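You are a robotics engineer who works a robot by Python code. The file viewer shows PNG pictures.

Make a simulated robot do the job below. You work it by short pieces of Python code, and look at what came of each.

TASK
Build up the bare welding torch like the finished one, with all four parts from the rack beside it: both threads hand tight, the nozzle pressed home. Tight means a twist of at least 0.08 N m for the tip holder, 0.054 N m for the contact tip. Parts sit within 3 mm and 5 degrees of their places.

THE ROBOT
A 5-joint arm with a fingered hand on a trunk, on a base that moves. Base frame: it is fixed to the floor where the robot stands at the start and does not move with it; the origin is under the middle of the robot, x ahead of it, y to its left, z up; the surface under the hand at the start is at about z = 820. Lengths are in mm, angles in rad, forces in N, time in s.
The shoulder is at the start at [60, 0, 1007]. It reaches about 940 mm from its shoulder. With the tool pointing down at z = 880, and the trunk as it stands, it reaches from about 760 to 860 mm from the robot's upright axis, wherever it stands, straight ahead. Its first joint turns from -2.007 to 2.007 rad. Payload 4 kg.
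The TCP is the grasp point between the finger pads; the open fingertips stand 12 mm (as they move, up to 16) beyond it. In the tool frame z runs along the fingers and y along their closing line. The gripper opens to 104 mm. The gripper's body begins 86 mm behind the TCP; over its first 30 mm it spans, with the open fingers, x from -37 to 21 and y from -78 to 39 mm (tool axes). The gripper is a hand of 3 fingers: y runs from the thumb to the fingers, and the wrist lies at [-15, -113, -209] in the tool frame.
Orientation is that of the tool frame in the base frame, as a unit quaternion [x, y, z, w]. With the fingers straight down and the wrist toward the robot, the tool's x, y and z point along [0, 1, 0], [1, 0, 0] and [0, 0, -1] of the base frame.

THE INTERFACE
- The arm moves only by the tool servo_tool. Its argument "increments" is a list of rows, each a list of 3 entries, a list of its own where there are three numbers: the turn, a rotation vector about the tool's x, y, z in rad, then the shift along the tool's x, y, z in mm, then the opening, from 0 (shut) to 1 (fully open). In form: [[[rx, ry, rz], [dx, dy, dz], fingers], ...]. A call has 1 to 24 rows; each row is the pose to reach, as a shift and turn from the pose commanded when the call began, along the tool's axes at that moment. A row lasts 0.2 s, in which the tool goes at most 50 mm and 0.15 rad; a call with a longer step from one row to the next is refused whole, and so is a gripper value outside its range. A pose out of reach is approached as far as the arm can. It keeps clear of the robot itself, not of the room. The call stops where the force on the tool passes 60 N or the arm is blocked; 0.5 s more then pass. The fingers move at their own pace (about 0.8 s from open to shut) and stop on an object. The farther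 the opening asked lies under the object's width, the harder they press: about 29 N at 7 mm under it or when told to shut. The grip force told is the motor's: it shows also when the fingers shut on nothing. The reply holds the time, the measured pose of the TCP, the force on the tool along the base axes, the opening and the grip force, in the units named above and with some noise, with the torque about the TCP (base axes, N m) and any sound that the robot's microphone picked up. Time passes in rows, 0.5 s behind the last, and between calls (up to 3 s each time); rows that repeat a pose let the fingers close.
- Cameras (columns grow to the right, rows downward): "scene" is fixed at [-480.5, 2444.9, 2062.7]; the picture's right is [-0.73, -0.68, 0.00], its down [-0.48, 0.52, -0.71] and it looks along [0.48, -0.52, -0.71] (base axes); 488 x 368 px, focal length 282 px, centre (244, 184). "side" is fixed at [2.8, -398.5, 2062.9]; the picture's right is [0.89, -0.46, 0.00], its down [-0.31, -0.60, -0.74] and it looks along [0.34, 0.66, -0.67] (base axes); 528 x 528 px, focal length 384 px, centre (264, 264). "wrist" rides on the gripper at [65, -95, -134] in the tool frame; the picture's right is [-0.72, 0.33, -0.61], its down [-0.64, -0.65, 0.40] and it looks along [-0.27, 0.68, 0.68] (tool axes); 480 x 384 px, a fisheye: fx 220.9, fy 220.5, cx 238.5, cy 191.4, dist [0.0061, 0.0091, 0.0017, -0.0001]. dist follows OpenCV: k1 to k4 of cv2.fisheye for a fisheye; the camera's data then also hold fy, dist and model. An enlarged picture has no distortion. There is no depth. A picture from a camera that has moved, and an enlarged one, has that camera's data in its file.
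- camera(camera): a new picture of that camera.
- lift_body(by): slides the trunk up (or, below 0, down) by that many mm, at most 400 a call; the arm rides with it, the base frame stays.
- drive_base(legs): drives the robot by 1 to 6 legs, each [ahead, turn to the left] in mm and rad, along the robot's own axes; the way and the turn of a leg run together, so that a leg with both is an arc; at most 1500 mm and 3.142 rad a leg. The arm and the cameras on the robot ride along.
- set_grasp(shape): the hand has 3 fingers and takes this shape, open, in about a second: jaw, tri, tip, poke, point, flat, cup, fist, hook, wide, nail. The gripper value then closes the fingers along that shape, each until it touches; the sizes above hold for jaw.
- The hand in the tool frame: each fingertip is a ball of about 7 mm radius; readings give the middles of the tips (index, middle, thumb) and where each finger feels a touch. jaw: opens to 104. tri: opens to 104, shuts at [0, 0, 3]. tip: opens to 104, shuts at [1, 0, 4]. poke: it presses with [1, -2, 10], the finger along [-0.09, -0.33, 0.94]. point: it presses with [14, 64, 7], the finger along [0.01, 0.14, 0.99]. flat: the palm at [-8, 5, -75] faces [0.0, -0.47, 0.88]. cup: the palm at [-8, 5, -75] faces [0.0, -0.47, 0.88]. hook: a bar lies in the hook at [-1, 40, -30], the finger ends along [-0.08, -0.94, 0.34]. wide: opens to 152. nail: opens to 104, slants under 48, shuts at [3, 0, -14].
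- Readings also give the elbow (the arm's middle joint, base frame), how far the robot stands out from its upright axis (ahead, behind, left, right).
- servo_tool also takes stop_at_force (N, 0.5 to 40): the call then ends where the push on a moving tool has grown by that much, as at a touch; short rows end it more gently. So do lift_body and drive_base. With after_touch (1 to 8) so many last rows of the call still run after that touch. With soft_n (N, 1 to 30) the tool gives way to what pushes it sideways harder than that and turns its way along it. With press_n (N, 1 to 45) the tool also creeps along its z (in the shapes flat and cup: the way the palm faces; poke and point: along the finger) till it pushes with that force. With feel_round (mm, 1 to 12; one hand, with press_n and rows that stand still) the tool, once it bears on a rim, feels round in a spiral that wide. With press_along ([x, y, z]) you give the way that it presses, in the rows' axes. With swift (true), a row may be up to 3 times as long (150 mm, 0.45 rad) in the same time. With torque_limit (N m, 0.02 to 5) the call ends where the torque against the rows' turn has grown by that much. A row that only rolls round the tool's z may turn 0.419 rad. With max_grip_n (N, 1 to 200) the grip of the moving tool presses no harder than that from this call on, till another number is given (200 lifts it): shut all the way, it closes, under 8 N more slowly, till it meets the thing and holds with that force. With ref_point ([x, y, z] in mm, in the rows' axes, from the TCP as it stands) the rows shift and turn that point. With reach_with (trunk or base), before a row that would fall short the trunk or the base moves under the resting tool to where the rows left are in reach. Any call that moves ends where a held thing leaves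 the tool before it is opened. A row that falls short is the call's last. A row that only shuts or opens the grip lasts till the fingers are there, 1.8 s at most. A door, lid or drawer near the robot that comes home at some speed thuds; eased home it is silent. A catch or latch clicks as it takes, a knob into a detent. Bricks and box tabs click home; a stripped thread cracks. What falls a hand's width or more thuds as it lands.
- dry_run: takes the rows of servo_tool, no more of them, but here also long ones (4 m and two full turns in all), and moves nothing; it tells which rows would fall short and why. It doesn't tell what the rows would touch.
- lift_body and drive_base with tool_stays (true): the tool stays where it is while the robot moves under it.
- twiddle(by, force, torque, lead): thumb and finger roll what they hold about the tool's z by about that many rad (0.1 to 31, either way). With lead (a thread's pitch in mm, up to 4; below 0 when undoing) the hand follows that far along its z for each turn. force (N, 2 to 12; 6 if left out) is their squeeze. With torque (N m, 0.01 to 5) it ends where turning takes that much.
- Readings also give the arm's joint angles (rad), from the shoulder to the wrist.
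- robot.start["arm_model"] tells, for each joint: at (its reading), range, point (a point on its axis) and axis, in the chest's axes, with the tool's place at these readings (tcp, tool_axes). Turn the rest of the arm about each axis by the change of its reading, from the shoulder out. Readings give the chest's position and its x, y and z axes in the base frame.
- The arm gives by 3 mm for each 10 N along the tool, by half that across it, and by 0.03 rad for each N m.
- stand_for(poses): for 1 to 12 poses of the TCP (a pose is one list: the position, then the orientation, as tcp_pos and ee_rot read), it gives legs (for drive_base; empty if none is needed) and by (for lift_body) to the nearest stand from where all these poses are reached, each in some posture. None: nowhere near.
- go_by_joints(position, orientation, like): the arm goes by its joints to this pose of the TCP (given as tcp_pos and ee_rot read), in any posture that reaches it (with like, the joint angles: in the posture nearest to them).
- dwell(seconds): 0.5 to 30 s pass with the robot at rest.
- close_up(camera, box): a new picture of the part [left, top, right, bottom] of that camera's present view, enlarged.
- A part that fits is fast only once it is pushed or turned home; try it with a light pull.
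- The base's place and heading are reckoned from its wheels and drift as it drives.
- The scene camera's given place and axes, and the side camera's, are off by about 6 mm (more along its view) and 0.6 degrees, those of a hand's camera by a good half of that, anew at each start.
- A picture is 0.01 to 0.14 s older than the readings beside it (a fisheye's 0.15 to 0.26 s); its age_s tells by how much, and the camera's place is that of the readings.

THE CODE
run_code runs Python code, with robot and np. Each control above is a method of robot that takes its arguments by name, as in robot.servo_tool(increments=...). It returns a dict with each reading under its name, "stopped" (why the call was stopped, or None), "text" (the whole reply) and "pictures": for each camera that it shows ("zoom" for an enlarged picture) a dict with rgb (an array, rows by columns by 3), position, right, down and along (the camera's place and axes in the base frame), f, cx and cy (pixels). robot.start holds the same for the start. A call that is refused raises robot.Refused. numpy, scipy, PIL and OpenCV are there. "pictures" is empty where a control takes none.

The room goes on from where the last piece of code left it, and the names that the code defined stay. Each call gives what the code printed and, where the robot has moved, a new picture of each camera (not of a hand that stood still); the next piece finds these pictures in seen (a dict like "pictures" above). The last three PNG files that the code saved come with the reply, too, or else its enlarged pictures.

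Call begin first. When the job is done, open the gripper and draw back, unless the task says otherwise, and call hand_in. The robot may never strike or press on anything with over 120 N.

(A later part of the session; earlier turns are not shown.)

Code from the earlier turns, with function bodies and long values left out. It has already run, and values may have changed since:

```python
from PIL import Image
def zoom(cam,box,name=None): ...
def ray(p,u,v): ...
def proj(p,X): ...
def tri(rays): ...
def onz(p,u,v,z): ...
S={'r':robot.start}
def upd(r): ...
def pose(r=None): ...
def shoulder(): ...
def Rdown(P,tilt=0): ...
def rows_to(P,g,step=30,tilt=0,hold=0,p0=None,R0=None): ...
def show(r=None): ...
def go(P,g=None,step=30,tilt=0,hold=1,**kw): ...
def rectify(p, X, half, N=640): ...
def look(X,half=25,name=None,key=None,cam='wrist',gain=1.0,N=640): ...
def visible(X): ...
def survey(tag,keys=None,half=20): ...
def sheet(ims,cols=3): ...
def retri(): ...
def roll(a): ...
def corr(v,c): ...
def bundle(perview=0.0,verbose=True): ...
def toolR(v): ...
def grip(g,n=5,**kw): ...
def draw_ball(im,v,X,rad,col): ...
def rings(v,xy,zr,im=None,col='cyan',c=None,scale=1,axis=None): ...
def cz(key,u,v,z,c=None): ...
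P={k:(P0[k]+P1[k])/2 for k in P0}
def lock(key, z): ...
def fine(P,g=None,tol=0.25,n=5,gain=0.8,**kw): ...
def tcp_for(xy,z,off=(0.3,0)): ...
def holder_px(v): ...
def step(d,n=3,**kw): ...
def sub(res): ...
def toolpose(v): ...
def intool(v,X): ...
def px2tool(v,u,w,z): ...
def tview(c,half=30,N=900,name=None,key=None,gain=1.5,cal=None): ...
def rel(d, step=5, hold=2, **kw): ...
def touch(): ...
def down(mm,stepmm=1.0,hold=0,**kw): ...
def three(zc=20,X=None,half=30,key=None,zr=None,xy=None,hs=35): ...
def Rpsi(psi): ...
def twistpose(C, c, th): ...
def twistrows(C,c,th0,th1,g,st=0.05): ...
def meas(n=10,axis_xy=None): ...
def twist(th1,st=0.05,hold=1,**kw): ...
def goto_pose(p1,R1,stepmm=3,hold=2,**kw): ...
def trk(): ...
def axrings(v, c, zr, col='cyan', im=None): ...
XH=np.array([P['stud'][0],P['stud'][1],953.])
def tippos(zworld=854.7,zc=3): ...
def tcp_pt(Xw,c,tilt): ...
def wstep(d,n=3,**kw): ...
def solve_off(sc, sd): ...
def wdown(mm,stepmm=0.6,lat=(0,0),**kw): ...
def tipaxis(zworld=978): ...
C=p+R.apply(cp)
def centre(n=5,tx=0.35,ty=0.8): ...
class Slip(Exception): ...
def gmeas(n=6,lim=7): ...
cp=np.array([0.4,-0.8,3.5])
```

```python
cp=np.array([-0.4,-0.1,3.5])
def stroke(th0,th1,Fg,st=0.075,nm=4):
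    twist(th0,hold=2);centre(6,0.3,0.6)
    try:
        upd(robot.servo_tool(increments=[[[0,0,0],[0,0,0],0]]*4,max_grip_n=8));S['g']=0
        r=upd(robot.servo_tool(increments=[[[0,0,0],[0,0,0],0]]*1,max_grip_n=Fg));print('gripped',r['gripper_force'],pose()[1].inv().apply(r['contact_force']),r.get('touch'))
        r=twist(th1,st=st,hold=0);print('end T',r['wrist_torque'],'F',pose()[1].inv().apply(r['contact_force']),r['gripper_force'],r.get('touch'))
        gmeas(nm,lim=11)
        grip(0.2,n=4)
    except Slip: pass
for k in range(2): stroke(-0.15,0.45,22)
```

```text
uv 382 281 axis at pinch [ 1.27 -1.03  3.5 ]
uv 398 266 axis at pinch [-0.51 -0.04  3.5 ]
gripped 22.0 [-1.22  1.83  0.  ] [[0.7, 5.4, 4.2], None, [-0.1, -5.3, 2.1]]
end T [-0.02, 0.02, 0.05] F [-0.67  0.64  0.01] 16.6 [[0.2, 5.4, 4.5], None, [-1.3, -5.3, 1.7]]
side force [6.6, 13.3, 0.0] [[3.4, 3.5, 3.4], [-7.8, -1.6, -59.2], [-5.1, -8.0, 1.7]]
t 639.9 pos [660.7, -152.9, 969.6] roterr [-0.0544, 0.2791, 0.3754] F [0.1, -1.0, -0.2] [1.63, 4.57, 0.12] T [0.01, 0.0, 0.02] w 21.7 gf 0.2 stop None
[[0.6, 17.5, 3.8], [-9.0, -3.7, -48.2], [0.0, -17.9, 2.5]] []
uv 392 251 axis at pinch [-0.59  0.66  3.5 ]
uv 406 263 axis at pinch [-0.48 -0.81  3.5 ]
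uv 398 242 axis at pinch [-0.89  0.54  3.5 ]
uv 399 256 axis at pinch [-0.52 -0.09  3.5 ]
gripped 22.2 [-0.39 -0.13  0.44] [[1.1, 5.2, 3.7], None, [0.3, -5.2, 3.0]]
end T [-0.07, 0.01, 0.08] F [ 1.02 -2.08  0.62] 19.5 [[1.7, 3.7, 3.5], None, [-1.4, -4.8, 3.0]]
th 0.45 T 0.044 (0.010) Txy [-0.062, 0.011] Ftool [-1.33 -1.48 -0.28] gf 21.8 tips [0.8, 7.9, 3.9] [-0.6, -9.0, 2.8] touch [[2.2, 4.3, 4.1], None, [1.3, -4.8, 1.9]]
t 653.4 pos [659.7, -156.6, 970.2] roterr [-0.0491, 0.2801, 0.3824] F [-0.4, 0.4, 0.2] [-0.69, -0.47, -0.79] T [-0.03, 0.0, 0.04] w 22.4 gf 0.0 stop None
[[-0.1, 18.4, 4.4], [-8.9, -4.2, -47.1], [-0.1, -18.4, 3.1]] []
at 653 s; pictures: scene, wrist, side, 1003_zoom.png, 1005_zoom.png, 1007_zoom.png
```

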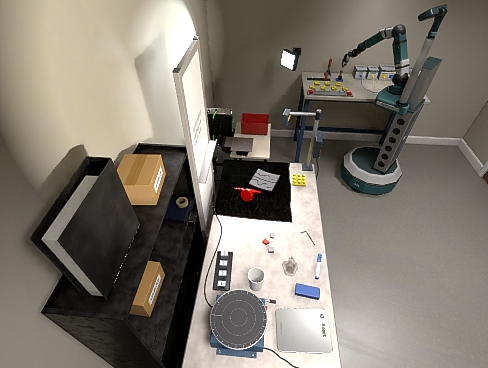

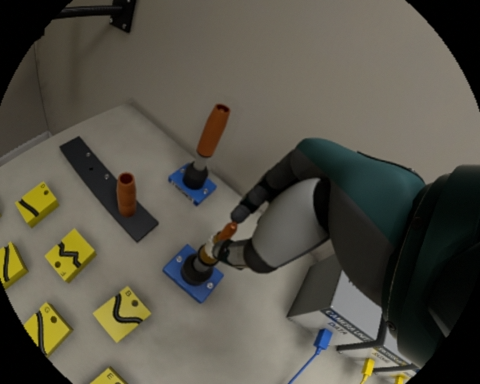

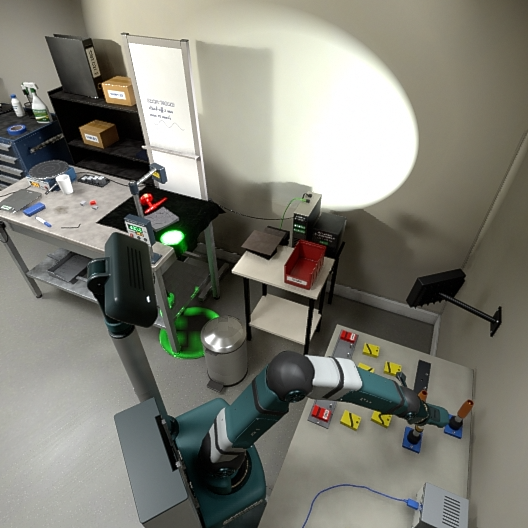

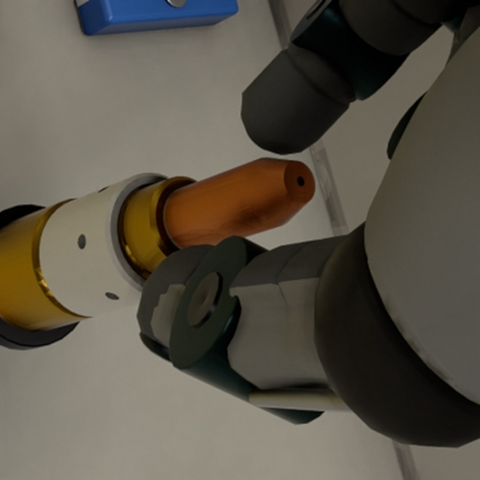

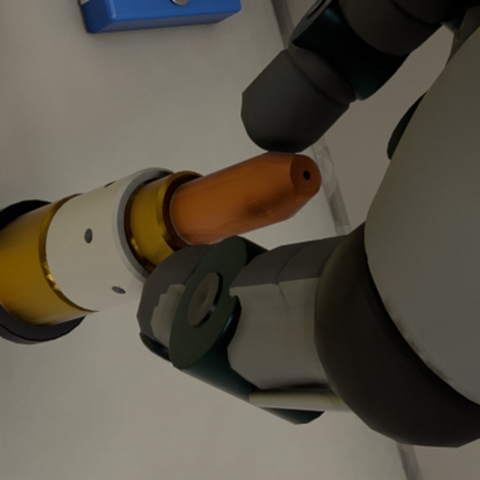

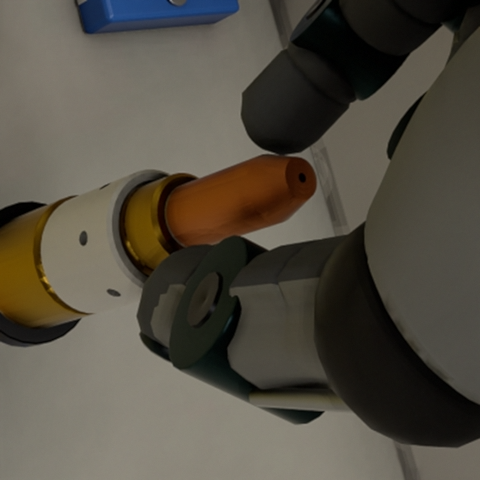

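```python
def stepstroke(th0,ths,Fg,goal=0.072,nm=4):
    twist(th0,hold=2);centre(6,0.35,0.6);out=[]
    try:
        upd(robot.servo_tool(increments=[[[0,0,0],[0,0,0],0]]*4,max_grip_n=8));S['g']=0
        r=upd(robot.servo_tool(increments=[[[0,0,0],[0,0,0],0]]*2,max_grip_n=Fg));gmeas(2,lim=8)
        for th in ths:
            r=twist(th,st=0.045,hold=0);T,Ft=gmeas(nm,lim=8);out.append((r['wrist_torque'][2],round(T,3)))
            f=S['r']['fingertips']
            if f[0][0]-f[2][0]>4.5: print('tips start to cross');break
            if T>goal:
                gmeas(8,lim=8);break
        grip(0.2,n=4)
    except Slip: pass
    print(out)
cp=np.array([0.0,-0.4,3.5])
stepstroke(0.28,(0.37,0.46,0.55,0.64,0.73),19)
tview([0,0,3],N=900,half=25,name='a.png')
```

```text
uv 338 312 axis at pinch [ 0.87 -0.86  3.5 ]
uv 362 303 axis at pinch [-0.41 -1.45  3.5 ]
uv 356 290 axis at pinch [-0.7  -0.38  3.5 ]
uv 338 297 axis at pinch [ 0.34 -0.19  3.5 ]
th 0.28 T -0.010 (0.014) Txy [-0.004, -0.032] Ftool [-0.4  -0.32 -0.25] gf 19.5 tips [0.9, 8.9, 4.3] [-0.1, -10.0, 2.8] touch [[1.1, 5.1, 4.1], None, [0.6, -5.3, 3.2]]
th 0.37 T 0.018 (0.010) Txy [-0.02, -0.0] Ftool [0.93 0.1  0.05] gf 9.4 tips [0.9, 8.9, 4.3] [-0.1, -10.0, 2.8] touch [[1.4, 5.5, 3.9], None, [1.3, -5.0, 3.2]]
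th 0.46 T 0.027 (0.010) Txy [-0.006, 0.009] Ftool [-1.52 -0.22 -0.5 ] gf 8.6 tips [0.9, 8.9, 4.3] [-0.1, -10.0, 2.8] touch [[2.7, 4.4, 3.8], None, [0.7, -4.3, 2.8]]
th 0.55 T 0.016 (0.010) Txy [-0.0, -0.003] Ftool [-0.56 -0.77 -0.34] gf 8.3 tips [0.9, 8.9, 4.3] [-0.1, -10.0, 2.8] touch [[0.3, 5.1, 3.9], None, [0.5, -5.4, 3.2]]
th 0.64 T 0.024 (0.010) Txy [-0.023, 0.023] Ftool [-1.19 -0.48 -0.52] gf 9.1 tips [0.9, 8.9, 4.3] [-0.1, -10.0, 2.8] touch [[2.3, 5.1, 3.9], None, [1.9, -5.0, 2.9]]
th 0.73 T 0.020 (0.010) Txy [-0.016, 0.027] Ftool [-2.54 -0.68 -1.62] gf 18.6 tips [2.4, 8.8, 3.8] [-0.3, -8.9, 3.4] touch [[2.4, 4.6, 3.9], None, [2.6, -5.1, 3.7]]
t 676.3 pos [658.5, -157.7, 969.0] roterr [-0.1473, 0.4826, 0.5865] F [0.3, 0.4, 0.4] [-0.63, -0.36, -0.51] T [0.0, 0.01, 0.03] w 20.3 gf 0.1 stop None
[[-0.7, 16.3, 4.6], [-8.7, -3.2, -47.2], [0.0, -18.3, 3.0]] []
[(0.02, np.float64(0.018)), (0.02, np.float64(0.027)), (0.03, np.float64(0.016)), (0.03, np.float64(0.024)), (0.03, np.float64(0.02))]
at 676 s; pictures: scene, wrist, side, a.png
```

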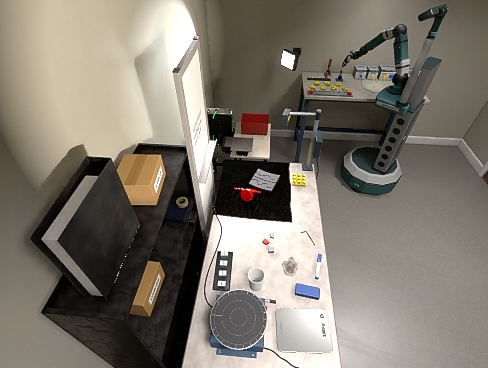

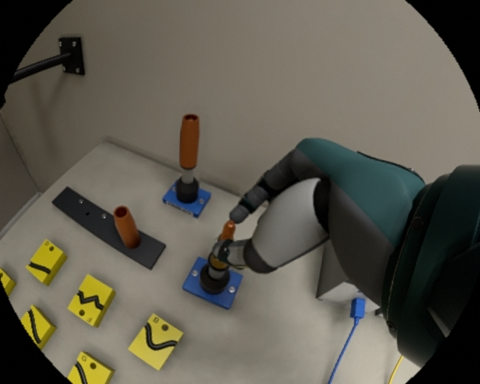

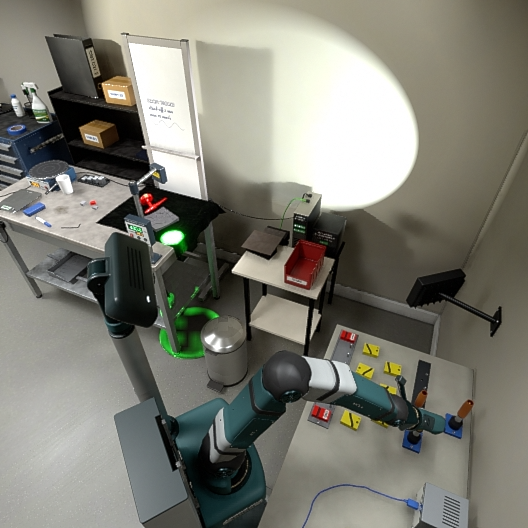

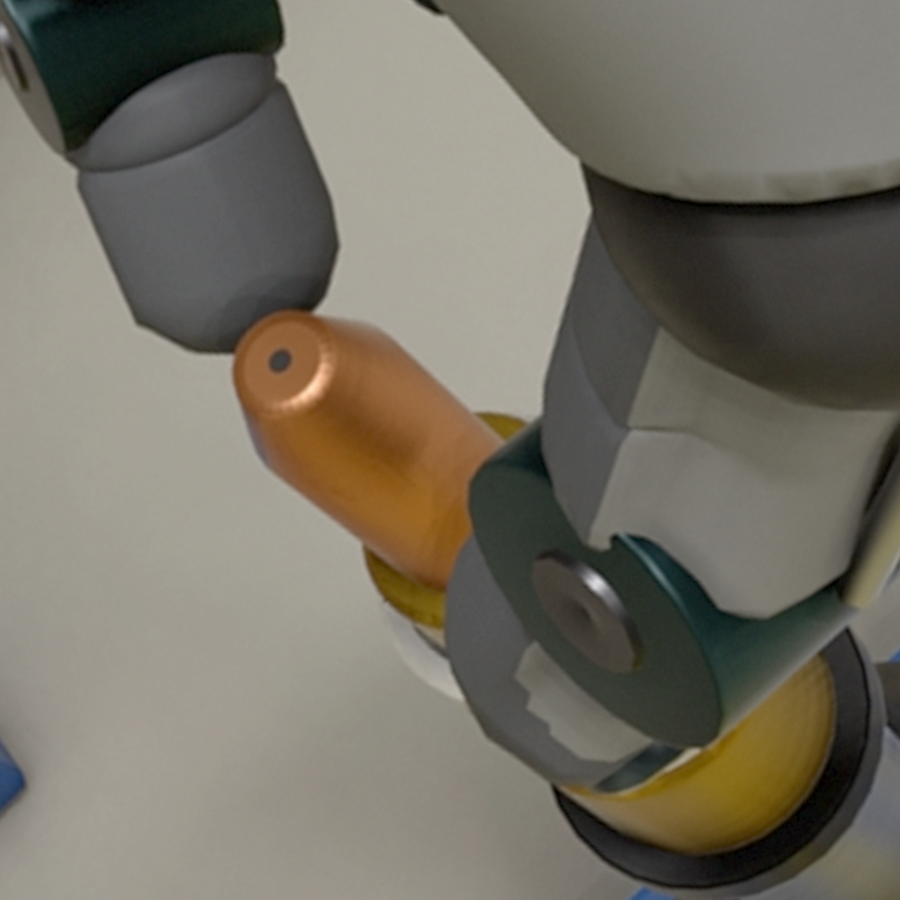

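```python
def twistfb(th1,sh,st=0.04):
    rows=twistrows(C,cp,S['th'],th1,S['g'],st)
    rows=[[r[0],list(np.array(r[1])+sh),r[2]] for r in rows]
    r=upd(robot.servo_tool(increments=rows));S['th']=th1;return r
def stepstroke(th0,ths,Fg,goal=0.072,nm=4):
    twist(th0,hold=2);centre(6,0.35,0.6);out=[]
    try:
        grip(0,n=5,max_grip_n=8);gmeas(3,lim=8);grip(0,n=2,max_grip_n=14);gmeas(3,lim=8);grip(0,n=2,max_grip_n=Fg);T,Ft=gmeas(6,lim=8)
        for th in ths:
            sh=np.array([np.clip(-Ft[0]/6,-.7,.7) if abs(Ft[0])>1.5 else 0,np.clip(Ft[1]/8,-.6,.6) if abs(Ft[1])>2 else 0,0])
            r=twistfb(th,sh);T,Ft=gmeas(nm,lim=9);out.append((r['wrist_torque'][2],round(float(T),3)))
            f=S['r']['fingertips']
            if f[0][0]-f[2][0]>4.5: print('tips start to cross');break
            if T>goal:
                T2,Ft=gmeas(8,lim=9)
                if T2>goal-0.005: break
        grip(0.2,n=4)
    except Slip: pass
    print(out)
stepstroke(0.0,(0.1,0.2,0.28,0.36,0.44,0.52,0.6),21)
tview([0,0,3],N=900,half=25,name='a.png')
```

```text
uv 356 271 axis at pinch [0.82 0.47 3.5 ]
uv 376 279 axis at pinch [-1.01  1.36  3.5 ]
uv 360 281 axis at pinch [ 1.14 -0.41  3.5 ]
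uv 386 288 axis at pinch [ 0.27 -1.62  3.5 ]
uv 388 271 axis at pinch [-0.49 -0.73  3.5 ]
uv 371 273 axis at pinch [-0.3   0.74  3.5 ]
t 686.1 pos [661.7, -157.2, 969.6] roterr [0.0032, 0.0024, 0.0002] F [1.9, -1.6, 1.0] [1.49, -0.87, 0.47] T [-0.06, -0.01, 0.02] w 2.6 gf 8.2 stop None
[[0.8, 8.3, 5.4], [-9.2, -3.5, -57.2], [0.1, -11.8, 3.1]] [('touch', [[1.7, 4.5, 5.8], None, [2.2, -6.9, 3.0]])]
th 0.00 T -0.010 (0.012) Txy [-0.002, -0.032] Ftool [-0.77  2.61 -0.75] gf 8.4 tips [0.8, 8.3, 5.4] [0.1, -11.8, 3.1] touch [[2.4, 3.9, 5.1], None, [0.6, -6.1, 2.7]]
t 688.2 pos [661.5, -157.6, 969.5] roterr [0.0032, 0.0024, 0.0025] F [1.6, -2.6, 0.0] [2.11, -1.57, 0.92] T [-0.05, -0.03, -0.03] w 2.6 gf 14.2 stop None
[[3.2, 8.5, 4.8], [-8.6, -2.1, -58.9], [-0.2, -11.4, 3.3]] [('touch', [[2.7, 4.3, 5.3], None, [0.8, -6.8, 3.1]])]
th 0.00 T -0.014 (0.012) Txy [-0.022, -0.052] Ftool [-1.69  2.85 -0.65] gf 14.2 tips [1.1, 6.9, 5.1] [0.4, -11.4, 2.5] touch [[1.8, 3.8, 4.6], None, [1.2, -5.9, 3.0]]
t 690.3 pos [661.9, -157.3, 968.8] roterr [0.0032, 0.0024, 0.0033] F [2.1, -3.2, 0.1] [2.12, -3.2, 0.41] T [-0.04, -0.05, 0.01] w 2.3 gf 21.5 stop None
[[1.1, 6.9, 5.1], [-8.6, -2.1, -58.9], [0.4, -11.4, 2.5]] [('touch', [[2.3, 4.0, 4.9], None, [1.2, -6.1, 2.7]])]
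th 0.00 T -0.014 (0.008) Txy [0.001, -0.025] Ftool [-2.47  2.67 -0.13] gf 21.1 tips [1.1, 7.1, 4.4] [0.4, -11.4, 2.5] touch [[1.9, 4.1, 4.1], None, [1.4, -5.5, 3.0]]
th 0.10 T 0.009 (0.010) Txy [-0.028, -0.035] Ftool [-4.06  0.96 -0.64] gf 20.8 tips [1.1, 7.1, 4.4] [-1.0, -10.9, 1.8] touch [[2.1, 3.4, 4.0], None, [0.9, -6.2, 2.5]]
th 0.20 T 0.055 (0.010) Txy [-0.049, -0.017] Ftool [-4.03 -0.98 -0.69] gf 21.3 tips [0.8, 7.1, 4.3] [-0.3, -10.7, 1.4] touch [[1.1, 2.9, 3.8], None, [0.9, -7.0, 2.0]]
th 0.28 T 0.043 (0.010) Txy [-0.024, -0.029] Ftool [-4.54 -0.33 -0.66] gf 21.6 tips [0.8, 7.1, 4.3] [-0.3, -10.7, 1.4] touch [[1.4, 3.7, 3.6], None, [0.4, -5.9, 2.1]]
th 0.36 T 0.068 (0.010) Txy [-0.057, -0.023] Ftool [-3.8  -0.17 -0.73] gf 21.5 tips [0.8, 7.1, 4.3] [0.4, -11.3, 2.5] touch [[1.0, 3.6, 4.1], None, [0.1, -5.6, 2.3]]
th 0.44 T 0.072 (0.010) Txy [-0.066, -0.015] Ftool [-6.4  -0.29 -1.93] gf 20.9 tips [1.2, 7.8, 4.9] [-1.4, -10.7, 2.0] touch [[-1.0, 4.4, 3.7], None, [-0.4, -5.5, 2.2]]
side force [10.4, -2.3, -2.0] [[2.8, 3.3, 2.9], [-8.9, -2.3, -57.7], [13.3, 5.3, -2.9]]
t 711.1 pos [664.7, -155.5, 969.7] roterr [-0.0715, 0.3305, 0.4343] F [0.4, -1.2, -0.3] [1.97, -0.25, -0.41] T [-0.02, 0.03, 0.0] w 20.2 gf 0.0 stop None
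[[0.4, 16.6, 4.1], [-8.4, -3.7, -46.5], [0.1, -18.5, 2.9]] []
[(0.0, 0.009), (0.08, 0.055), (0.05, 0.043), (0.06, 0.068), (0.07, 0.072)]
at 711 s; pictures: scene, wrist, side, a.png
```

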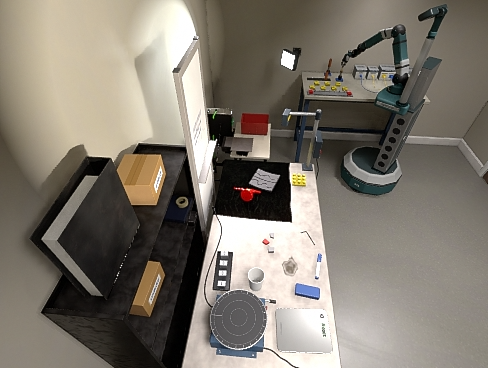

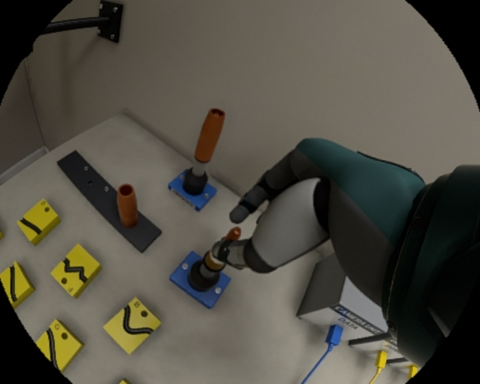

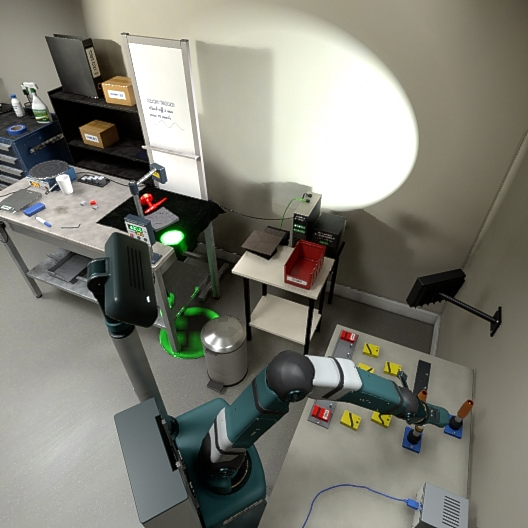

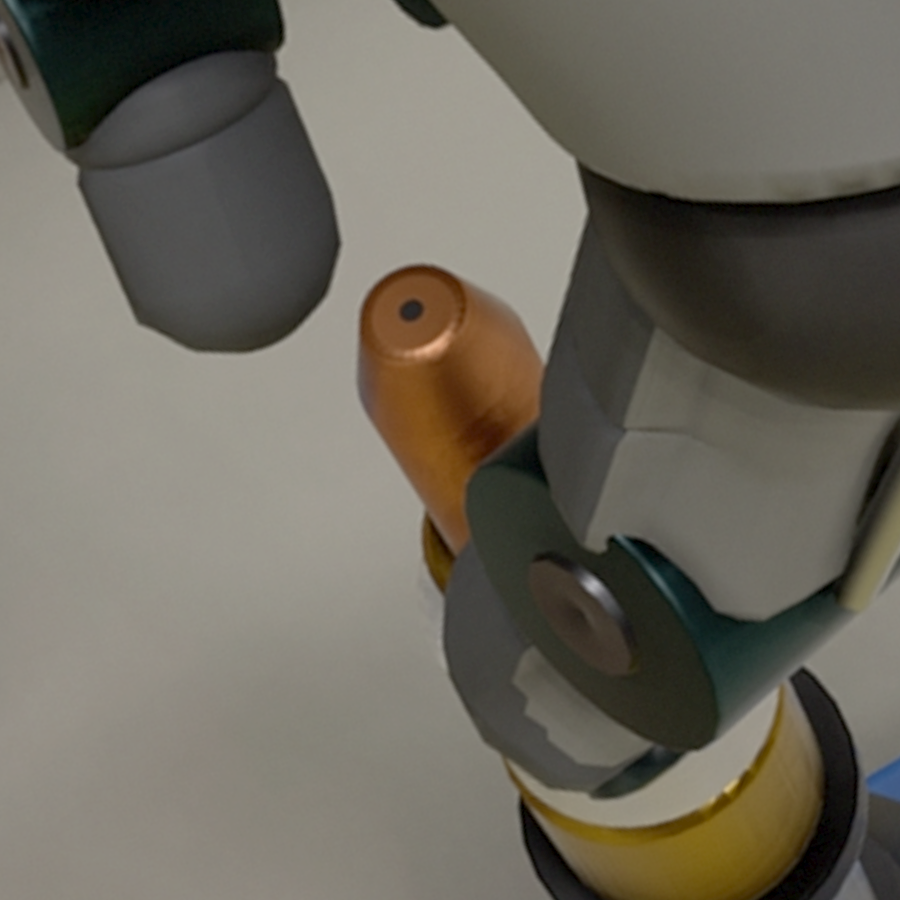

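```python
def stepstroke(th0,ths,Fg,goal=0.062,nm=4):
    twist(th0,hold=2);centre(8,0.4,0.6);out=[]
    try:
        grip(0,n=5,max_grip_n=8);gmeas(3,lim=8);grip(0,n=2,max_grip_n=14);gmeas(3,lim=8);grip(0,n=2,max_grip_n=Fg);T,Ft=gmeas(5,lim=8)
        for th in ths:
            r=twistfb(th,np.zeros(3));T,Ft=gmeas(nm,lim=7.5);out.append((r['wrist_torque'][2],round(float(T),3)))
            f=S['r']['fingertips']
            if f[0][0]-f[2][0]>4: print('tips start to cross');break
            if T>goal:
                T2,Ft=gmeas(6,lim=7.5)
                if (T*nm+T2*6)/(nm+6)>goal: break
        grip(0.2,n=4)
    except Slip: pass
    print(out)
cp=np.array([0.2,-0.5,3.5])
stepstroke(0.05,(0.15,0.25,0.33,0.41,0.49,0.57),20)
tview([0,0,3],N=900,half=25,name='a.png')
```

```text
uv 417 267 axis at pinch [-3.31  0.21  3.5 ]
uv 394 310 axis at pinch [-0.37 -1.88  3.5 ]
uv 378 309 axis at pinch [ 0.33 -1.39  3.5 ]
uv 377 293 axis at pinch [-0.22 -0.49  3.5 ]
uv 360 294 axis at pinch [ 0.76 -0.33  3.5 ]
uv 361 294 axis at pinch [ 0.71 -0.36  3.5 ]
uv 382 289 axis at pinch [ 0.12 -1.6   3.5 ]
uv 380 277 axis at pinch [-0.9   0.18  3.5 ]
t 721.3 pos [660.7, -157.0, 968.9] roterr [0.005, 0.0336, 0.0461] F [0.1, -1.0, 0.1] [0.39, -0.46, 0.03] T [-0.01, 0.02, 0.02] w 6.1 gf 7.8 stop None
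[[0.9, 9.2, 4.2], [-8.3, -3.4, -57.3], [-0.2, -10.8, 2.7]] [('touch', [[2.0, 4.2, 3.8], None, [0.4, -5.6, 2.2]])]
th 0.05 T -0.004 (0.012) Txy [-0.003, 0.007] Ftool [-0.89  0.48 -0.08] gf 7.9 tips [0.9, 9.2, 4.2] [-0.2, -10.8, 2.7] touch [[2.0, 3.9, 3.3], None, [1.3, -6.0, 3.2]]
t 723.4 pos [660.7, -157.1, 969.0] roterr [0.0022, 0.034, 0.0461] F [-0.6, -2.0, 0.3] [-0.18, -1.43, 0.15] T [0.01, 0.01, -0.01] w 5.2 gf 14.0 stop None
[[1.0, 7.4, 4.2], [-8.7, -2.0, -59.9], [-0.2, -10.8, 2.7]] [('touch', [[1.4, 3.5, 3.8], None, [1.0, -6.0, 3.3]])]
th 0.05 T 0.009 (0.012) Txy [-0.03, 0.003] Ftool [-1.81  0.47  0.04] gf 13.9 tips [1.0, 7.4, 4.2] [-0.2, -10.8, 2.7] touch [[2.0, 3.7, 5.2], None, [0.8, -6.1, 3.0]]
t 725.5 pos [660.4, -156.6, 968.7] roterr [0.0022, 0.034, 0.0469] F [-0.5, -3.2, 0.3] [-0.25, -2.57, 0.21] T [-0.05, -0.05, 0.02] w 4.6 gf 20.1 stop None
[[1.0, 7.4, 4.2], [-8.7, -2.0, -59.9], [0.5, -9.8, 2.8]] [('touch', [[1.9, 4.1, 3.9], None, [1.2, -5.7, 3.2]])]
th 0.05 T 0.001 (0.009) Txy [-0.007, -0.04] Ftool [-2.49  0.27 -0.03] gf 19.7 tips [1.0, 7.4, 4.2] [-0.1, -10.0, 1.9] touch [[2.4, 4.1, 3.9], None, [1.7, -4.8, 1.7]]
th 0.15 T 0.031 (0.010) Txy [-0.02, -0.057] Ftool [-2.6  -0.28 -0.06] gf 20.4 tips [1.0, 7.4, 4.2] [-0.2, -10.3, 2.0] touch [[1.2, 4.2, 3.5], None, [0.1, -4.9, 2.0]]
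th 0.25 T 0.053 (0.010) Txy [-0.03, -0.02] Ftool [-2.59 -0.34 -0.31] gf 19.6 tips [1.0, 7.4, 4.2] [0.5, -9.7, 1.9] touch [[1.1, 3.5, 3.7], None, [0.7, -5.6, 3.4]]
th 0.33 T 0.063 (0.010) Txy [-0.035, -0.008] Ftool [-2.14 -0.62 -0.25] gf 19.5 tips [1.0, 7.4, 4.2] [0.7, -10.8, 1.9] touch [[1.1, 3.7, 4.6], None, [0.5, -6.2, 3.4]]
th 0.33 T 0.070 (0.008) Txy [-0.046, 0.004] Ftool [-2.47 -0.51 -0.65] gf 19.5 tips [1.0, 7.4, 4.2] [0.7, -10.8, 1.9] touch [[1.3, 4.2, 3.9], None, [0.4, -5.8, 3.3]]
t 741.5 pos [660.9, -158.2, 970.6] roterr [-0.0231, 0.2004, 0.2802] F [0.3, 0.7, -0.7] [-0.26, -0.41, -0.6] T [-0.03, -0.01, 0.04] w 21.6 gf 0.1 stop None
[[0.0, 17.5, 4.5], [-9.0, -4.4, -48.0], [0.2, -18.7, 2.8]] []
[(0.02, 0.031), (0.07, 0.053), (0.03, 0.063)]
at 742 s; pictures: scene, wrist, side, a.png
```

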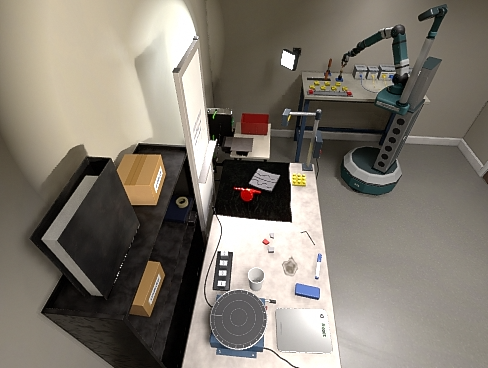

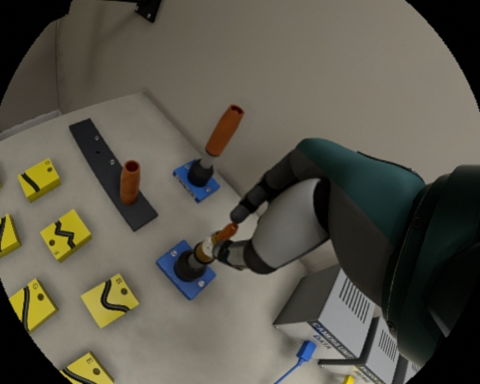

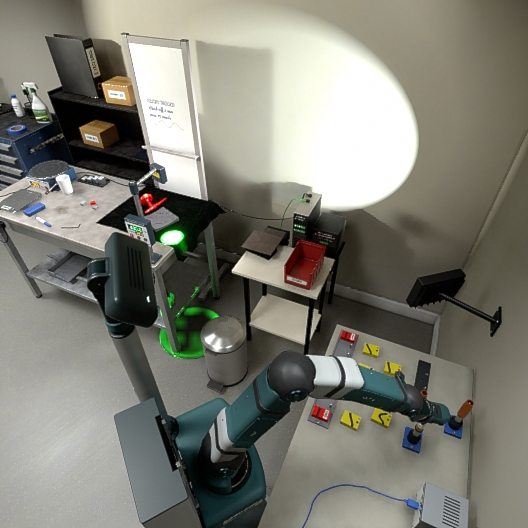

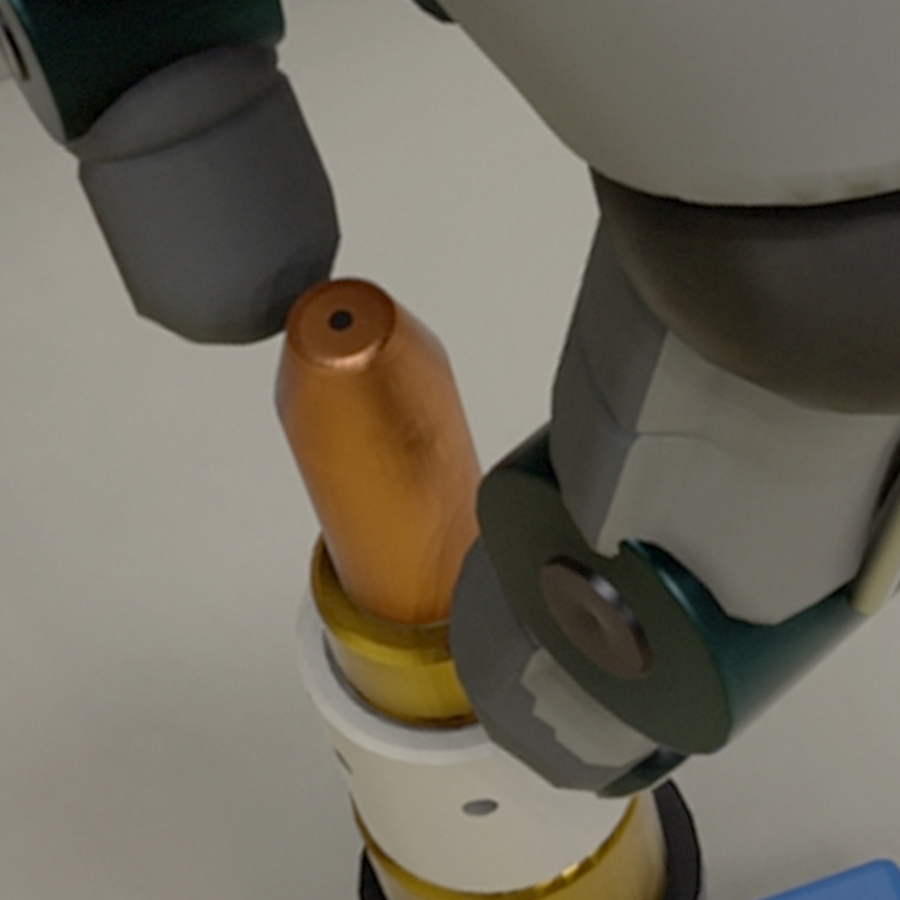

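```python
grip(0.26,n=3);twist(0,hold=2);down(-45,6)
r=upd(robot.set_grasp(shape='tri'));grip(0.44,n=5)
go((690,-90,1015),step=20);go((700,-45,960),step=20,hold=3)
v=look(XH+[0,0,-10],48,key='stack',gain=1.3,N=900)
rings(v,P['stud'],[(978,2.5),(953,5),(952.3,7),(944.5,9.7),(925,9.7),(908,12.5)]).save('a.png')
v=look(P['noz']+[0,0,-35],48,key='nz0',gain=1.3,N=900)
rings(v,P['noz'],[(902,8),(902,10),(880,12.5),(829,12.5)]).save('b.png')
```

```text
t 742.5 pos [660.9, -158.1, 970.6] roterr [-0.0231, 0.2004, 0.2803] F [-0.4, 0.1, -1.0] [-0.1, 0.05, -0.12] T [-0.01, 0.0, -0.03] w 26.8 gf 0.0 stop None
[[-0.3, 19.7, 4.1], [-9.3, -3.2, -46.9], [0.1, -22.3, 2.9]] []
t 746.5 pos [660.5, -156.6, 1014.1] roterr [0.0028, -0.0004, 0.0004] F [-0.7, -0.1, 0.7] None T [0.02, 0.01, -0.03] w 26.8 gf 0.0 stop None
None [[-0.3, 19.7, 4.1], [-9.3, -3.2, -46.9], [0.1, -22.3, 2.9]] 26.8 0.0 []
t 749.9 pos [660.2, -156.2, 1014.2] roterr [0.0028, -0.0004, 0.001] F [0.1, 0.8, -0.4] [0.12, -0.04, -0.03] T [0.0, 0.0, -0.02] w 45.6 gf 0.1 stop None
[[8.4, 30.4, 4.5], [-8.0, 30.1, 3.8], [0.1, -30.9, 3.0]] []
t 751.2 pos [690.0, -90.6, 1015.0] roterr [0.0, 0.0, 0.0009] F [-0.1, -0.2, 0.3] None T [0.02, -0.02, -0.01] w 45.7 gf 0.1 stop None
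t 752.7 pos [702.3, -43.6, 959.6] roterr [0.0042, -0.0016, -0.0004] F [0.2, 0.3, 0.1] [0.37, 0.18, -0.41] T [0.01, -0.02, 0.02] w 45.7 gf 0.1 stop None
at 753 s; pictures: scene, wrist, side, a.png, b.png
```

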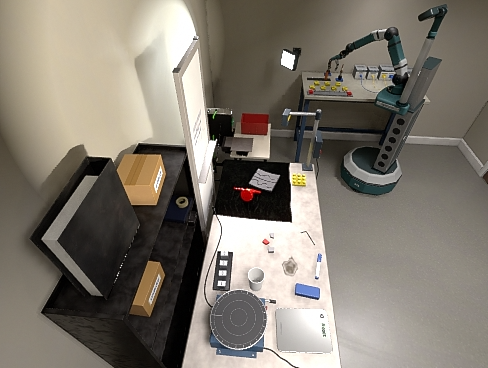

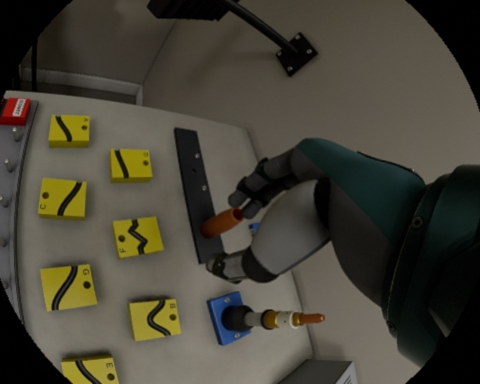

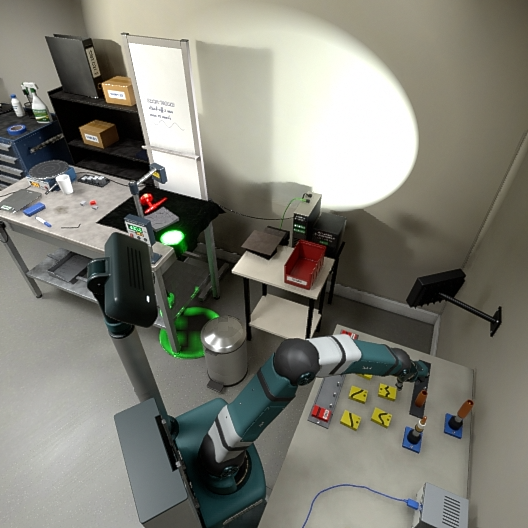

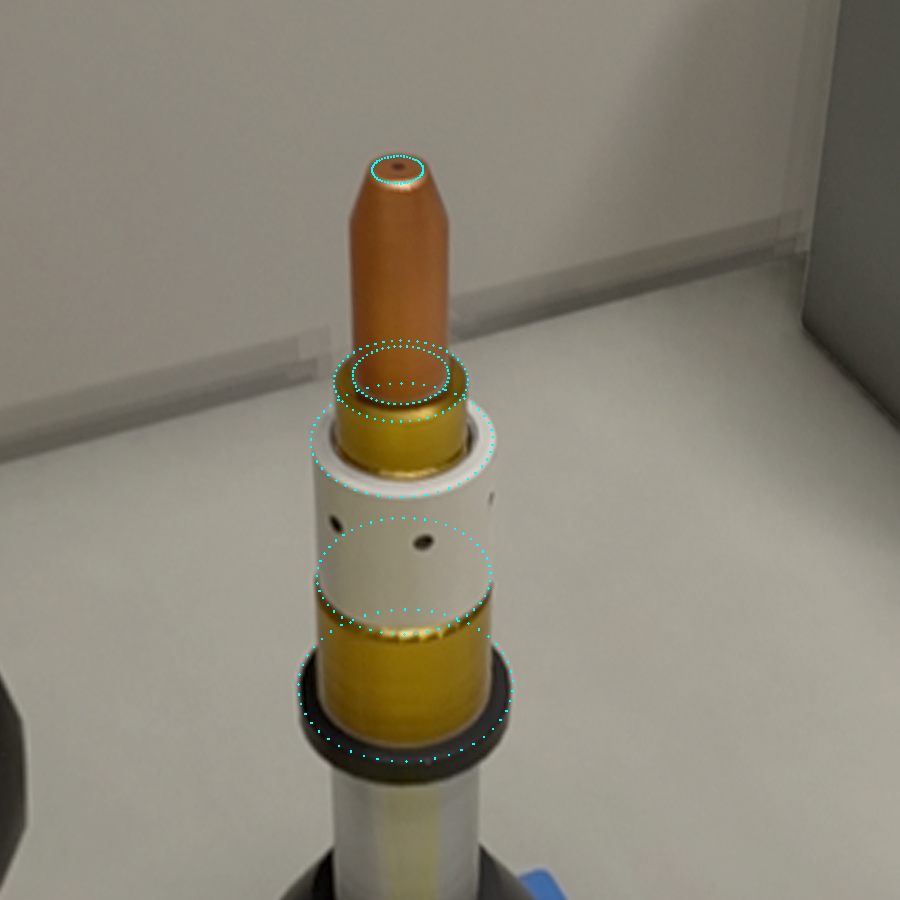

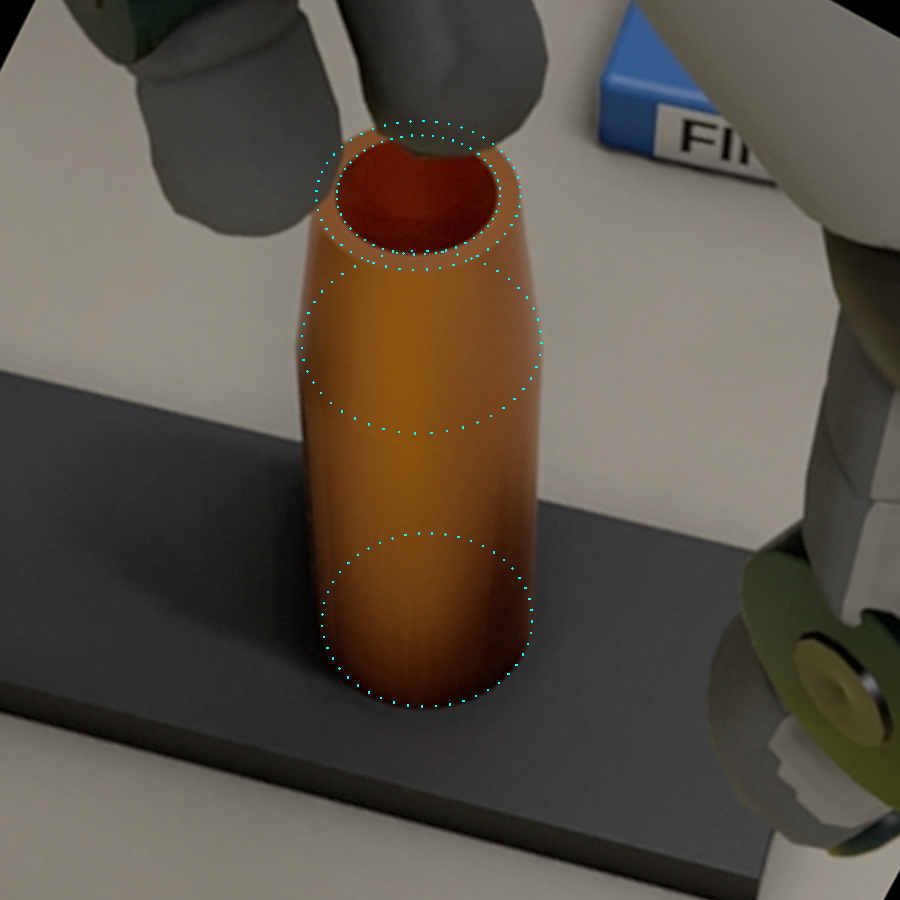

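```python
offn=(-0.4,1.3)
T=tcp_for(P['noz'],877,offn)
go(T+[0,0,65],step=20,hold=2);go(T+[0,0,15],step=10,stop_at_force=3);go(T,step=5,hold=2,stop_at_force=3)
v=tview([0,0,10],N=900,half=45,key='n1');dz=S['r']['tcp_pos'][2]
rings(v,offn,[(dz-902,8),(dz-902,10),(dz-880,12.6),(dz-829,12.6)]).save('a.png')
```

```text
t 754.1 pos [760.5, -74.6, 943.3] roterr [0.0, 0.0, 0.0016] F [-0.1, -0.4, 0.3] [0.42, -0.09, 0.2] T [-0.03, -0.01, -0.05] w 45.7 gf 0.0 stop None
t 756.5 pos [765.8, -74.1, 892.4] roterr [0.0015, 0.0013, 0.0033] F [-0.6, 0.6, -0.2] None T [-0.01, 0.0, -0.03] w 45.7 gf 0.1 stop None
t 757.9 pos [760.6, -75.2, 877.0] roterr [-0.0015, -0.0013, 0.0008] F [0.6, -0.4, -0.3] [-0.15, 0.28, -0.66] T [0.04, 0.0, 0.0] w 45.7 gf 0.0 stop None
at 758 s; pictures: scene, wrist, side, a.png
```

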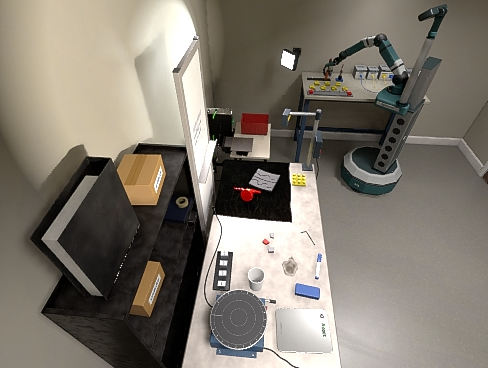

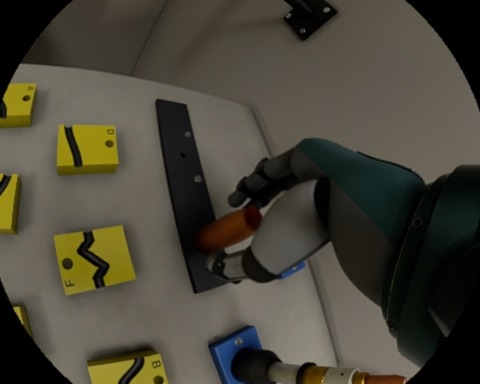

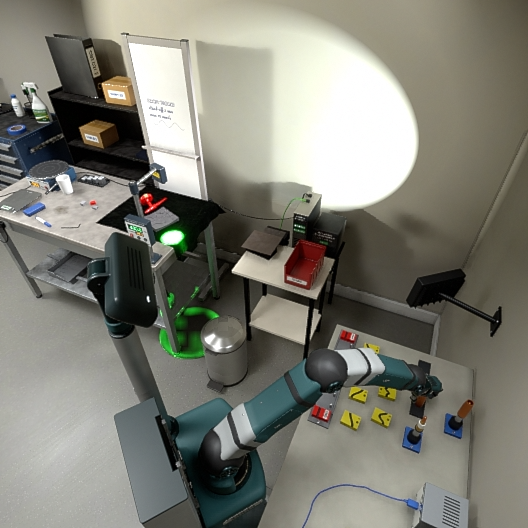

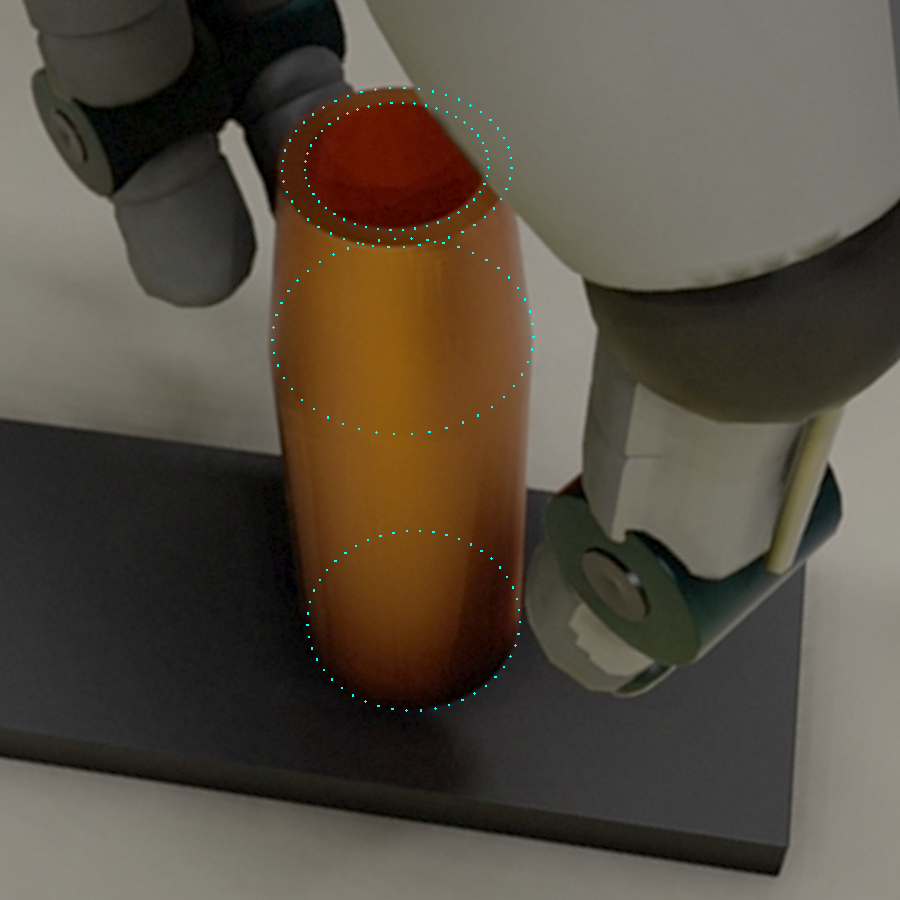

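```python
grip(0,n=10,max_grip_n=5);touch()
zr=[(-25,8),(-25,10),(-3,12.6),(48,12.6)]
v=tview([0,0,10],N=900,half=45,key='n2');rings(v,offn,zr).save('a.png')
grip(0,n=4,max_grip_n=10)
r=upd(robot.servo_tool(increments=[[[0,0,0],[0,0,-z],0] for z in (2,4,7,11,16,22,30,30,30)]));show();touch()
v=tview([0,0,10],N=900,half=45,key='n3');rings(v,offn,zr).save('b.png')
p,R=pose()
a=look(p+[0,0,-15],55,cam='scene',gain=1.5);b=look(p+[0,0,-15],55,cam='side',gain=1.5)
sheet([Image.fromarray(a['rgb']),Image.fromarray(b['rgb'])]).save('c.png')
```

```text
t 761.2 pos [760.6, -75.2, 876.9] roterr [-0.0015, -0.0013, 0.0008] F [0.2, -0.2, -0.4] [0.21, -0.2, 0.06] T [-0.01, 0.01, 0.0] w 20.3 gf 3.5 stop None
[[9.4, 16.4, 3.9], [-9.0, 15.2, 4.3], [0.0, -19.8, 3.4]] [('touch', [[7.1, 10.7, 3.9], [-6.3, 9.9, 4.0], [-0.9, -12.8, 2.7]])]
[[7.1, 10.7, 3.9], [-6.3, 9.9, 4.0], [-0.9, -12.8, 2.7]] [[9.4, 16.4, 3.9], [-9.0, 15.2, 4.3], [0.0, -19.8, 3.4]] 20.3 3.5 []
t 762.1 pos [760.6, -75.2, 876.9] roterr [-0.0015, -0.0013, 0.0008] F [1.2, 0.4, -0.3] [0.52, -0.21, -0.01] T [0.03, 0.0, 0.01] w 17.8 gf 6.6 stop None
[[9.4, 16.4, 3.9], [-9.5, 13.8, 3.9], [0.0, -18.6, 3.5]] [('touch', [[6.8, 11.0, 4.0], [-6.7, 9.9, 4.6], [0.3, -12.8, 2.7]])]
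t 764.2 pos [761.4, -74.8, 905.2] roterr [-0.0015, -0.0013, 0.0016] F [0.8, -0.1, -1.3] [-0.26, 0.09, -1.0] T [-0.01, 0.02, -0.01] w 17.8 gf 9.8 stop None
[[7.6, 11.3, 4.7], [-5.5, 10.4, 4.1], [-1.1, -13.2, 1.9]] [[8.8, 15.0, 4.2], [-9.5, 13.8, 3.9], [0.0, -17.9, 2.7]] 17.8 9.8 []
at 764 s; pictures: scene, wrist, side, a.png, b.png, c.png
```

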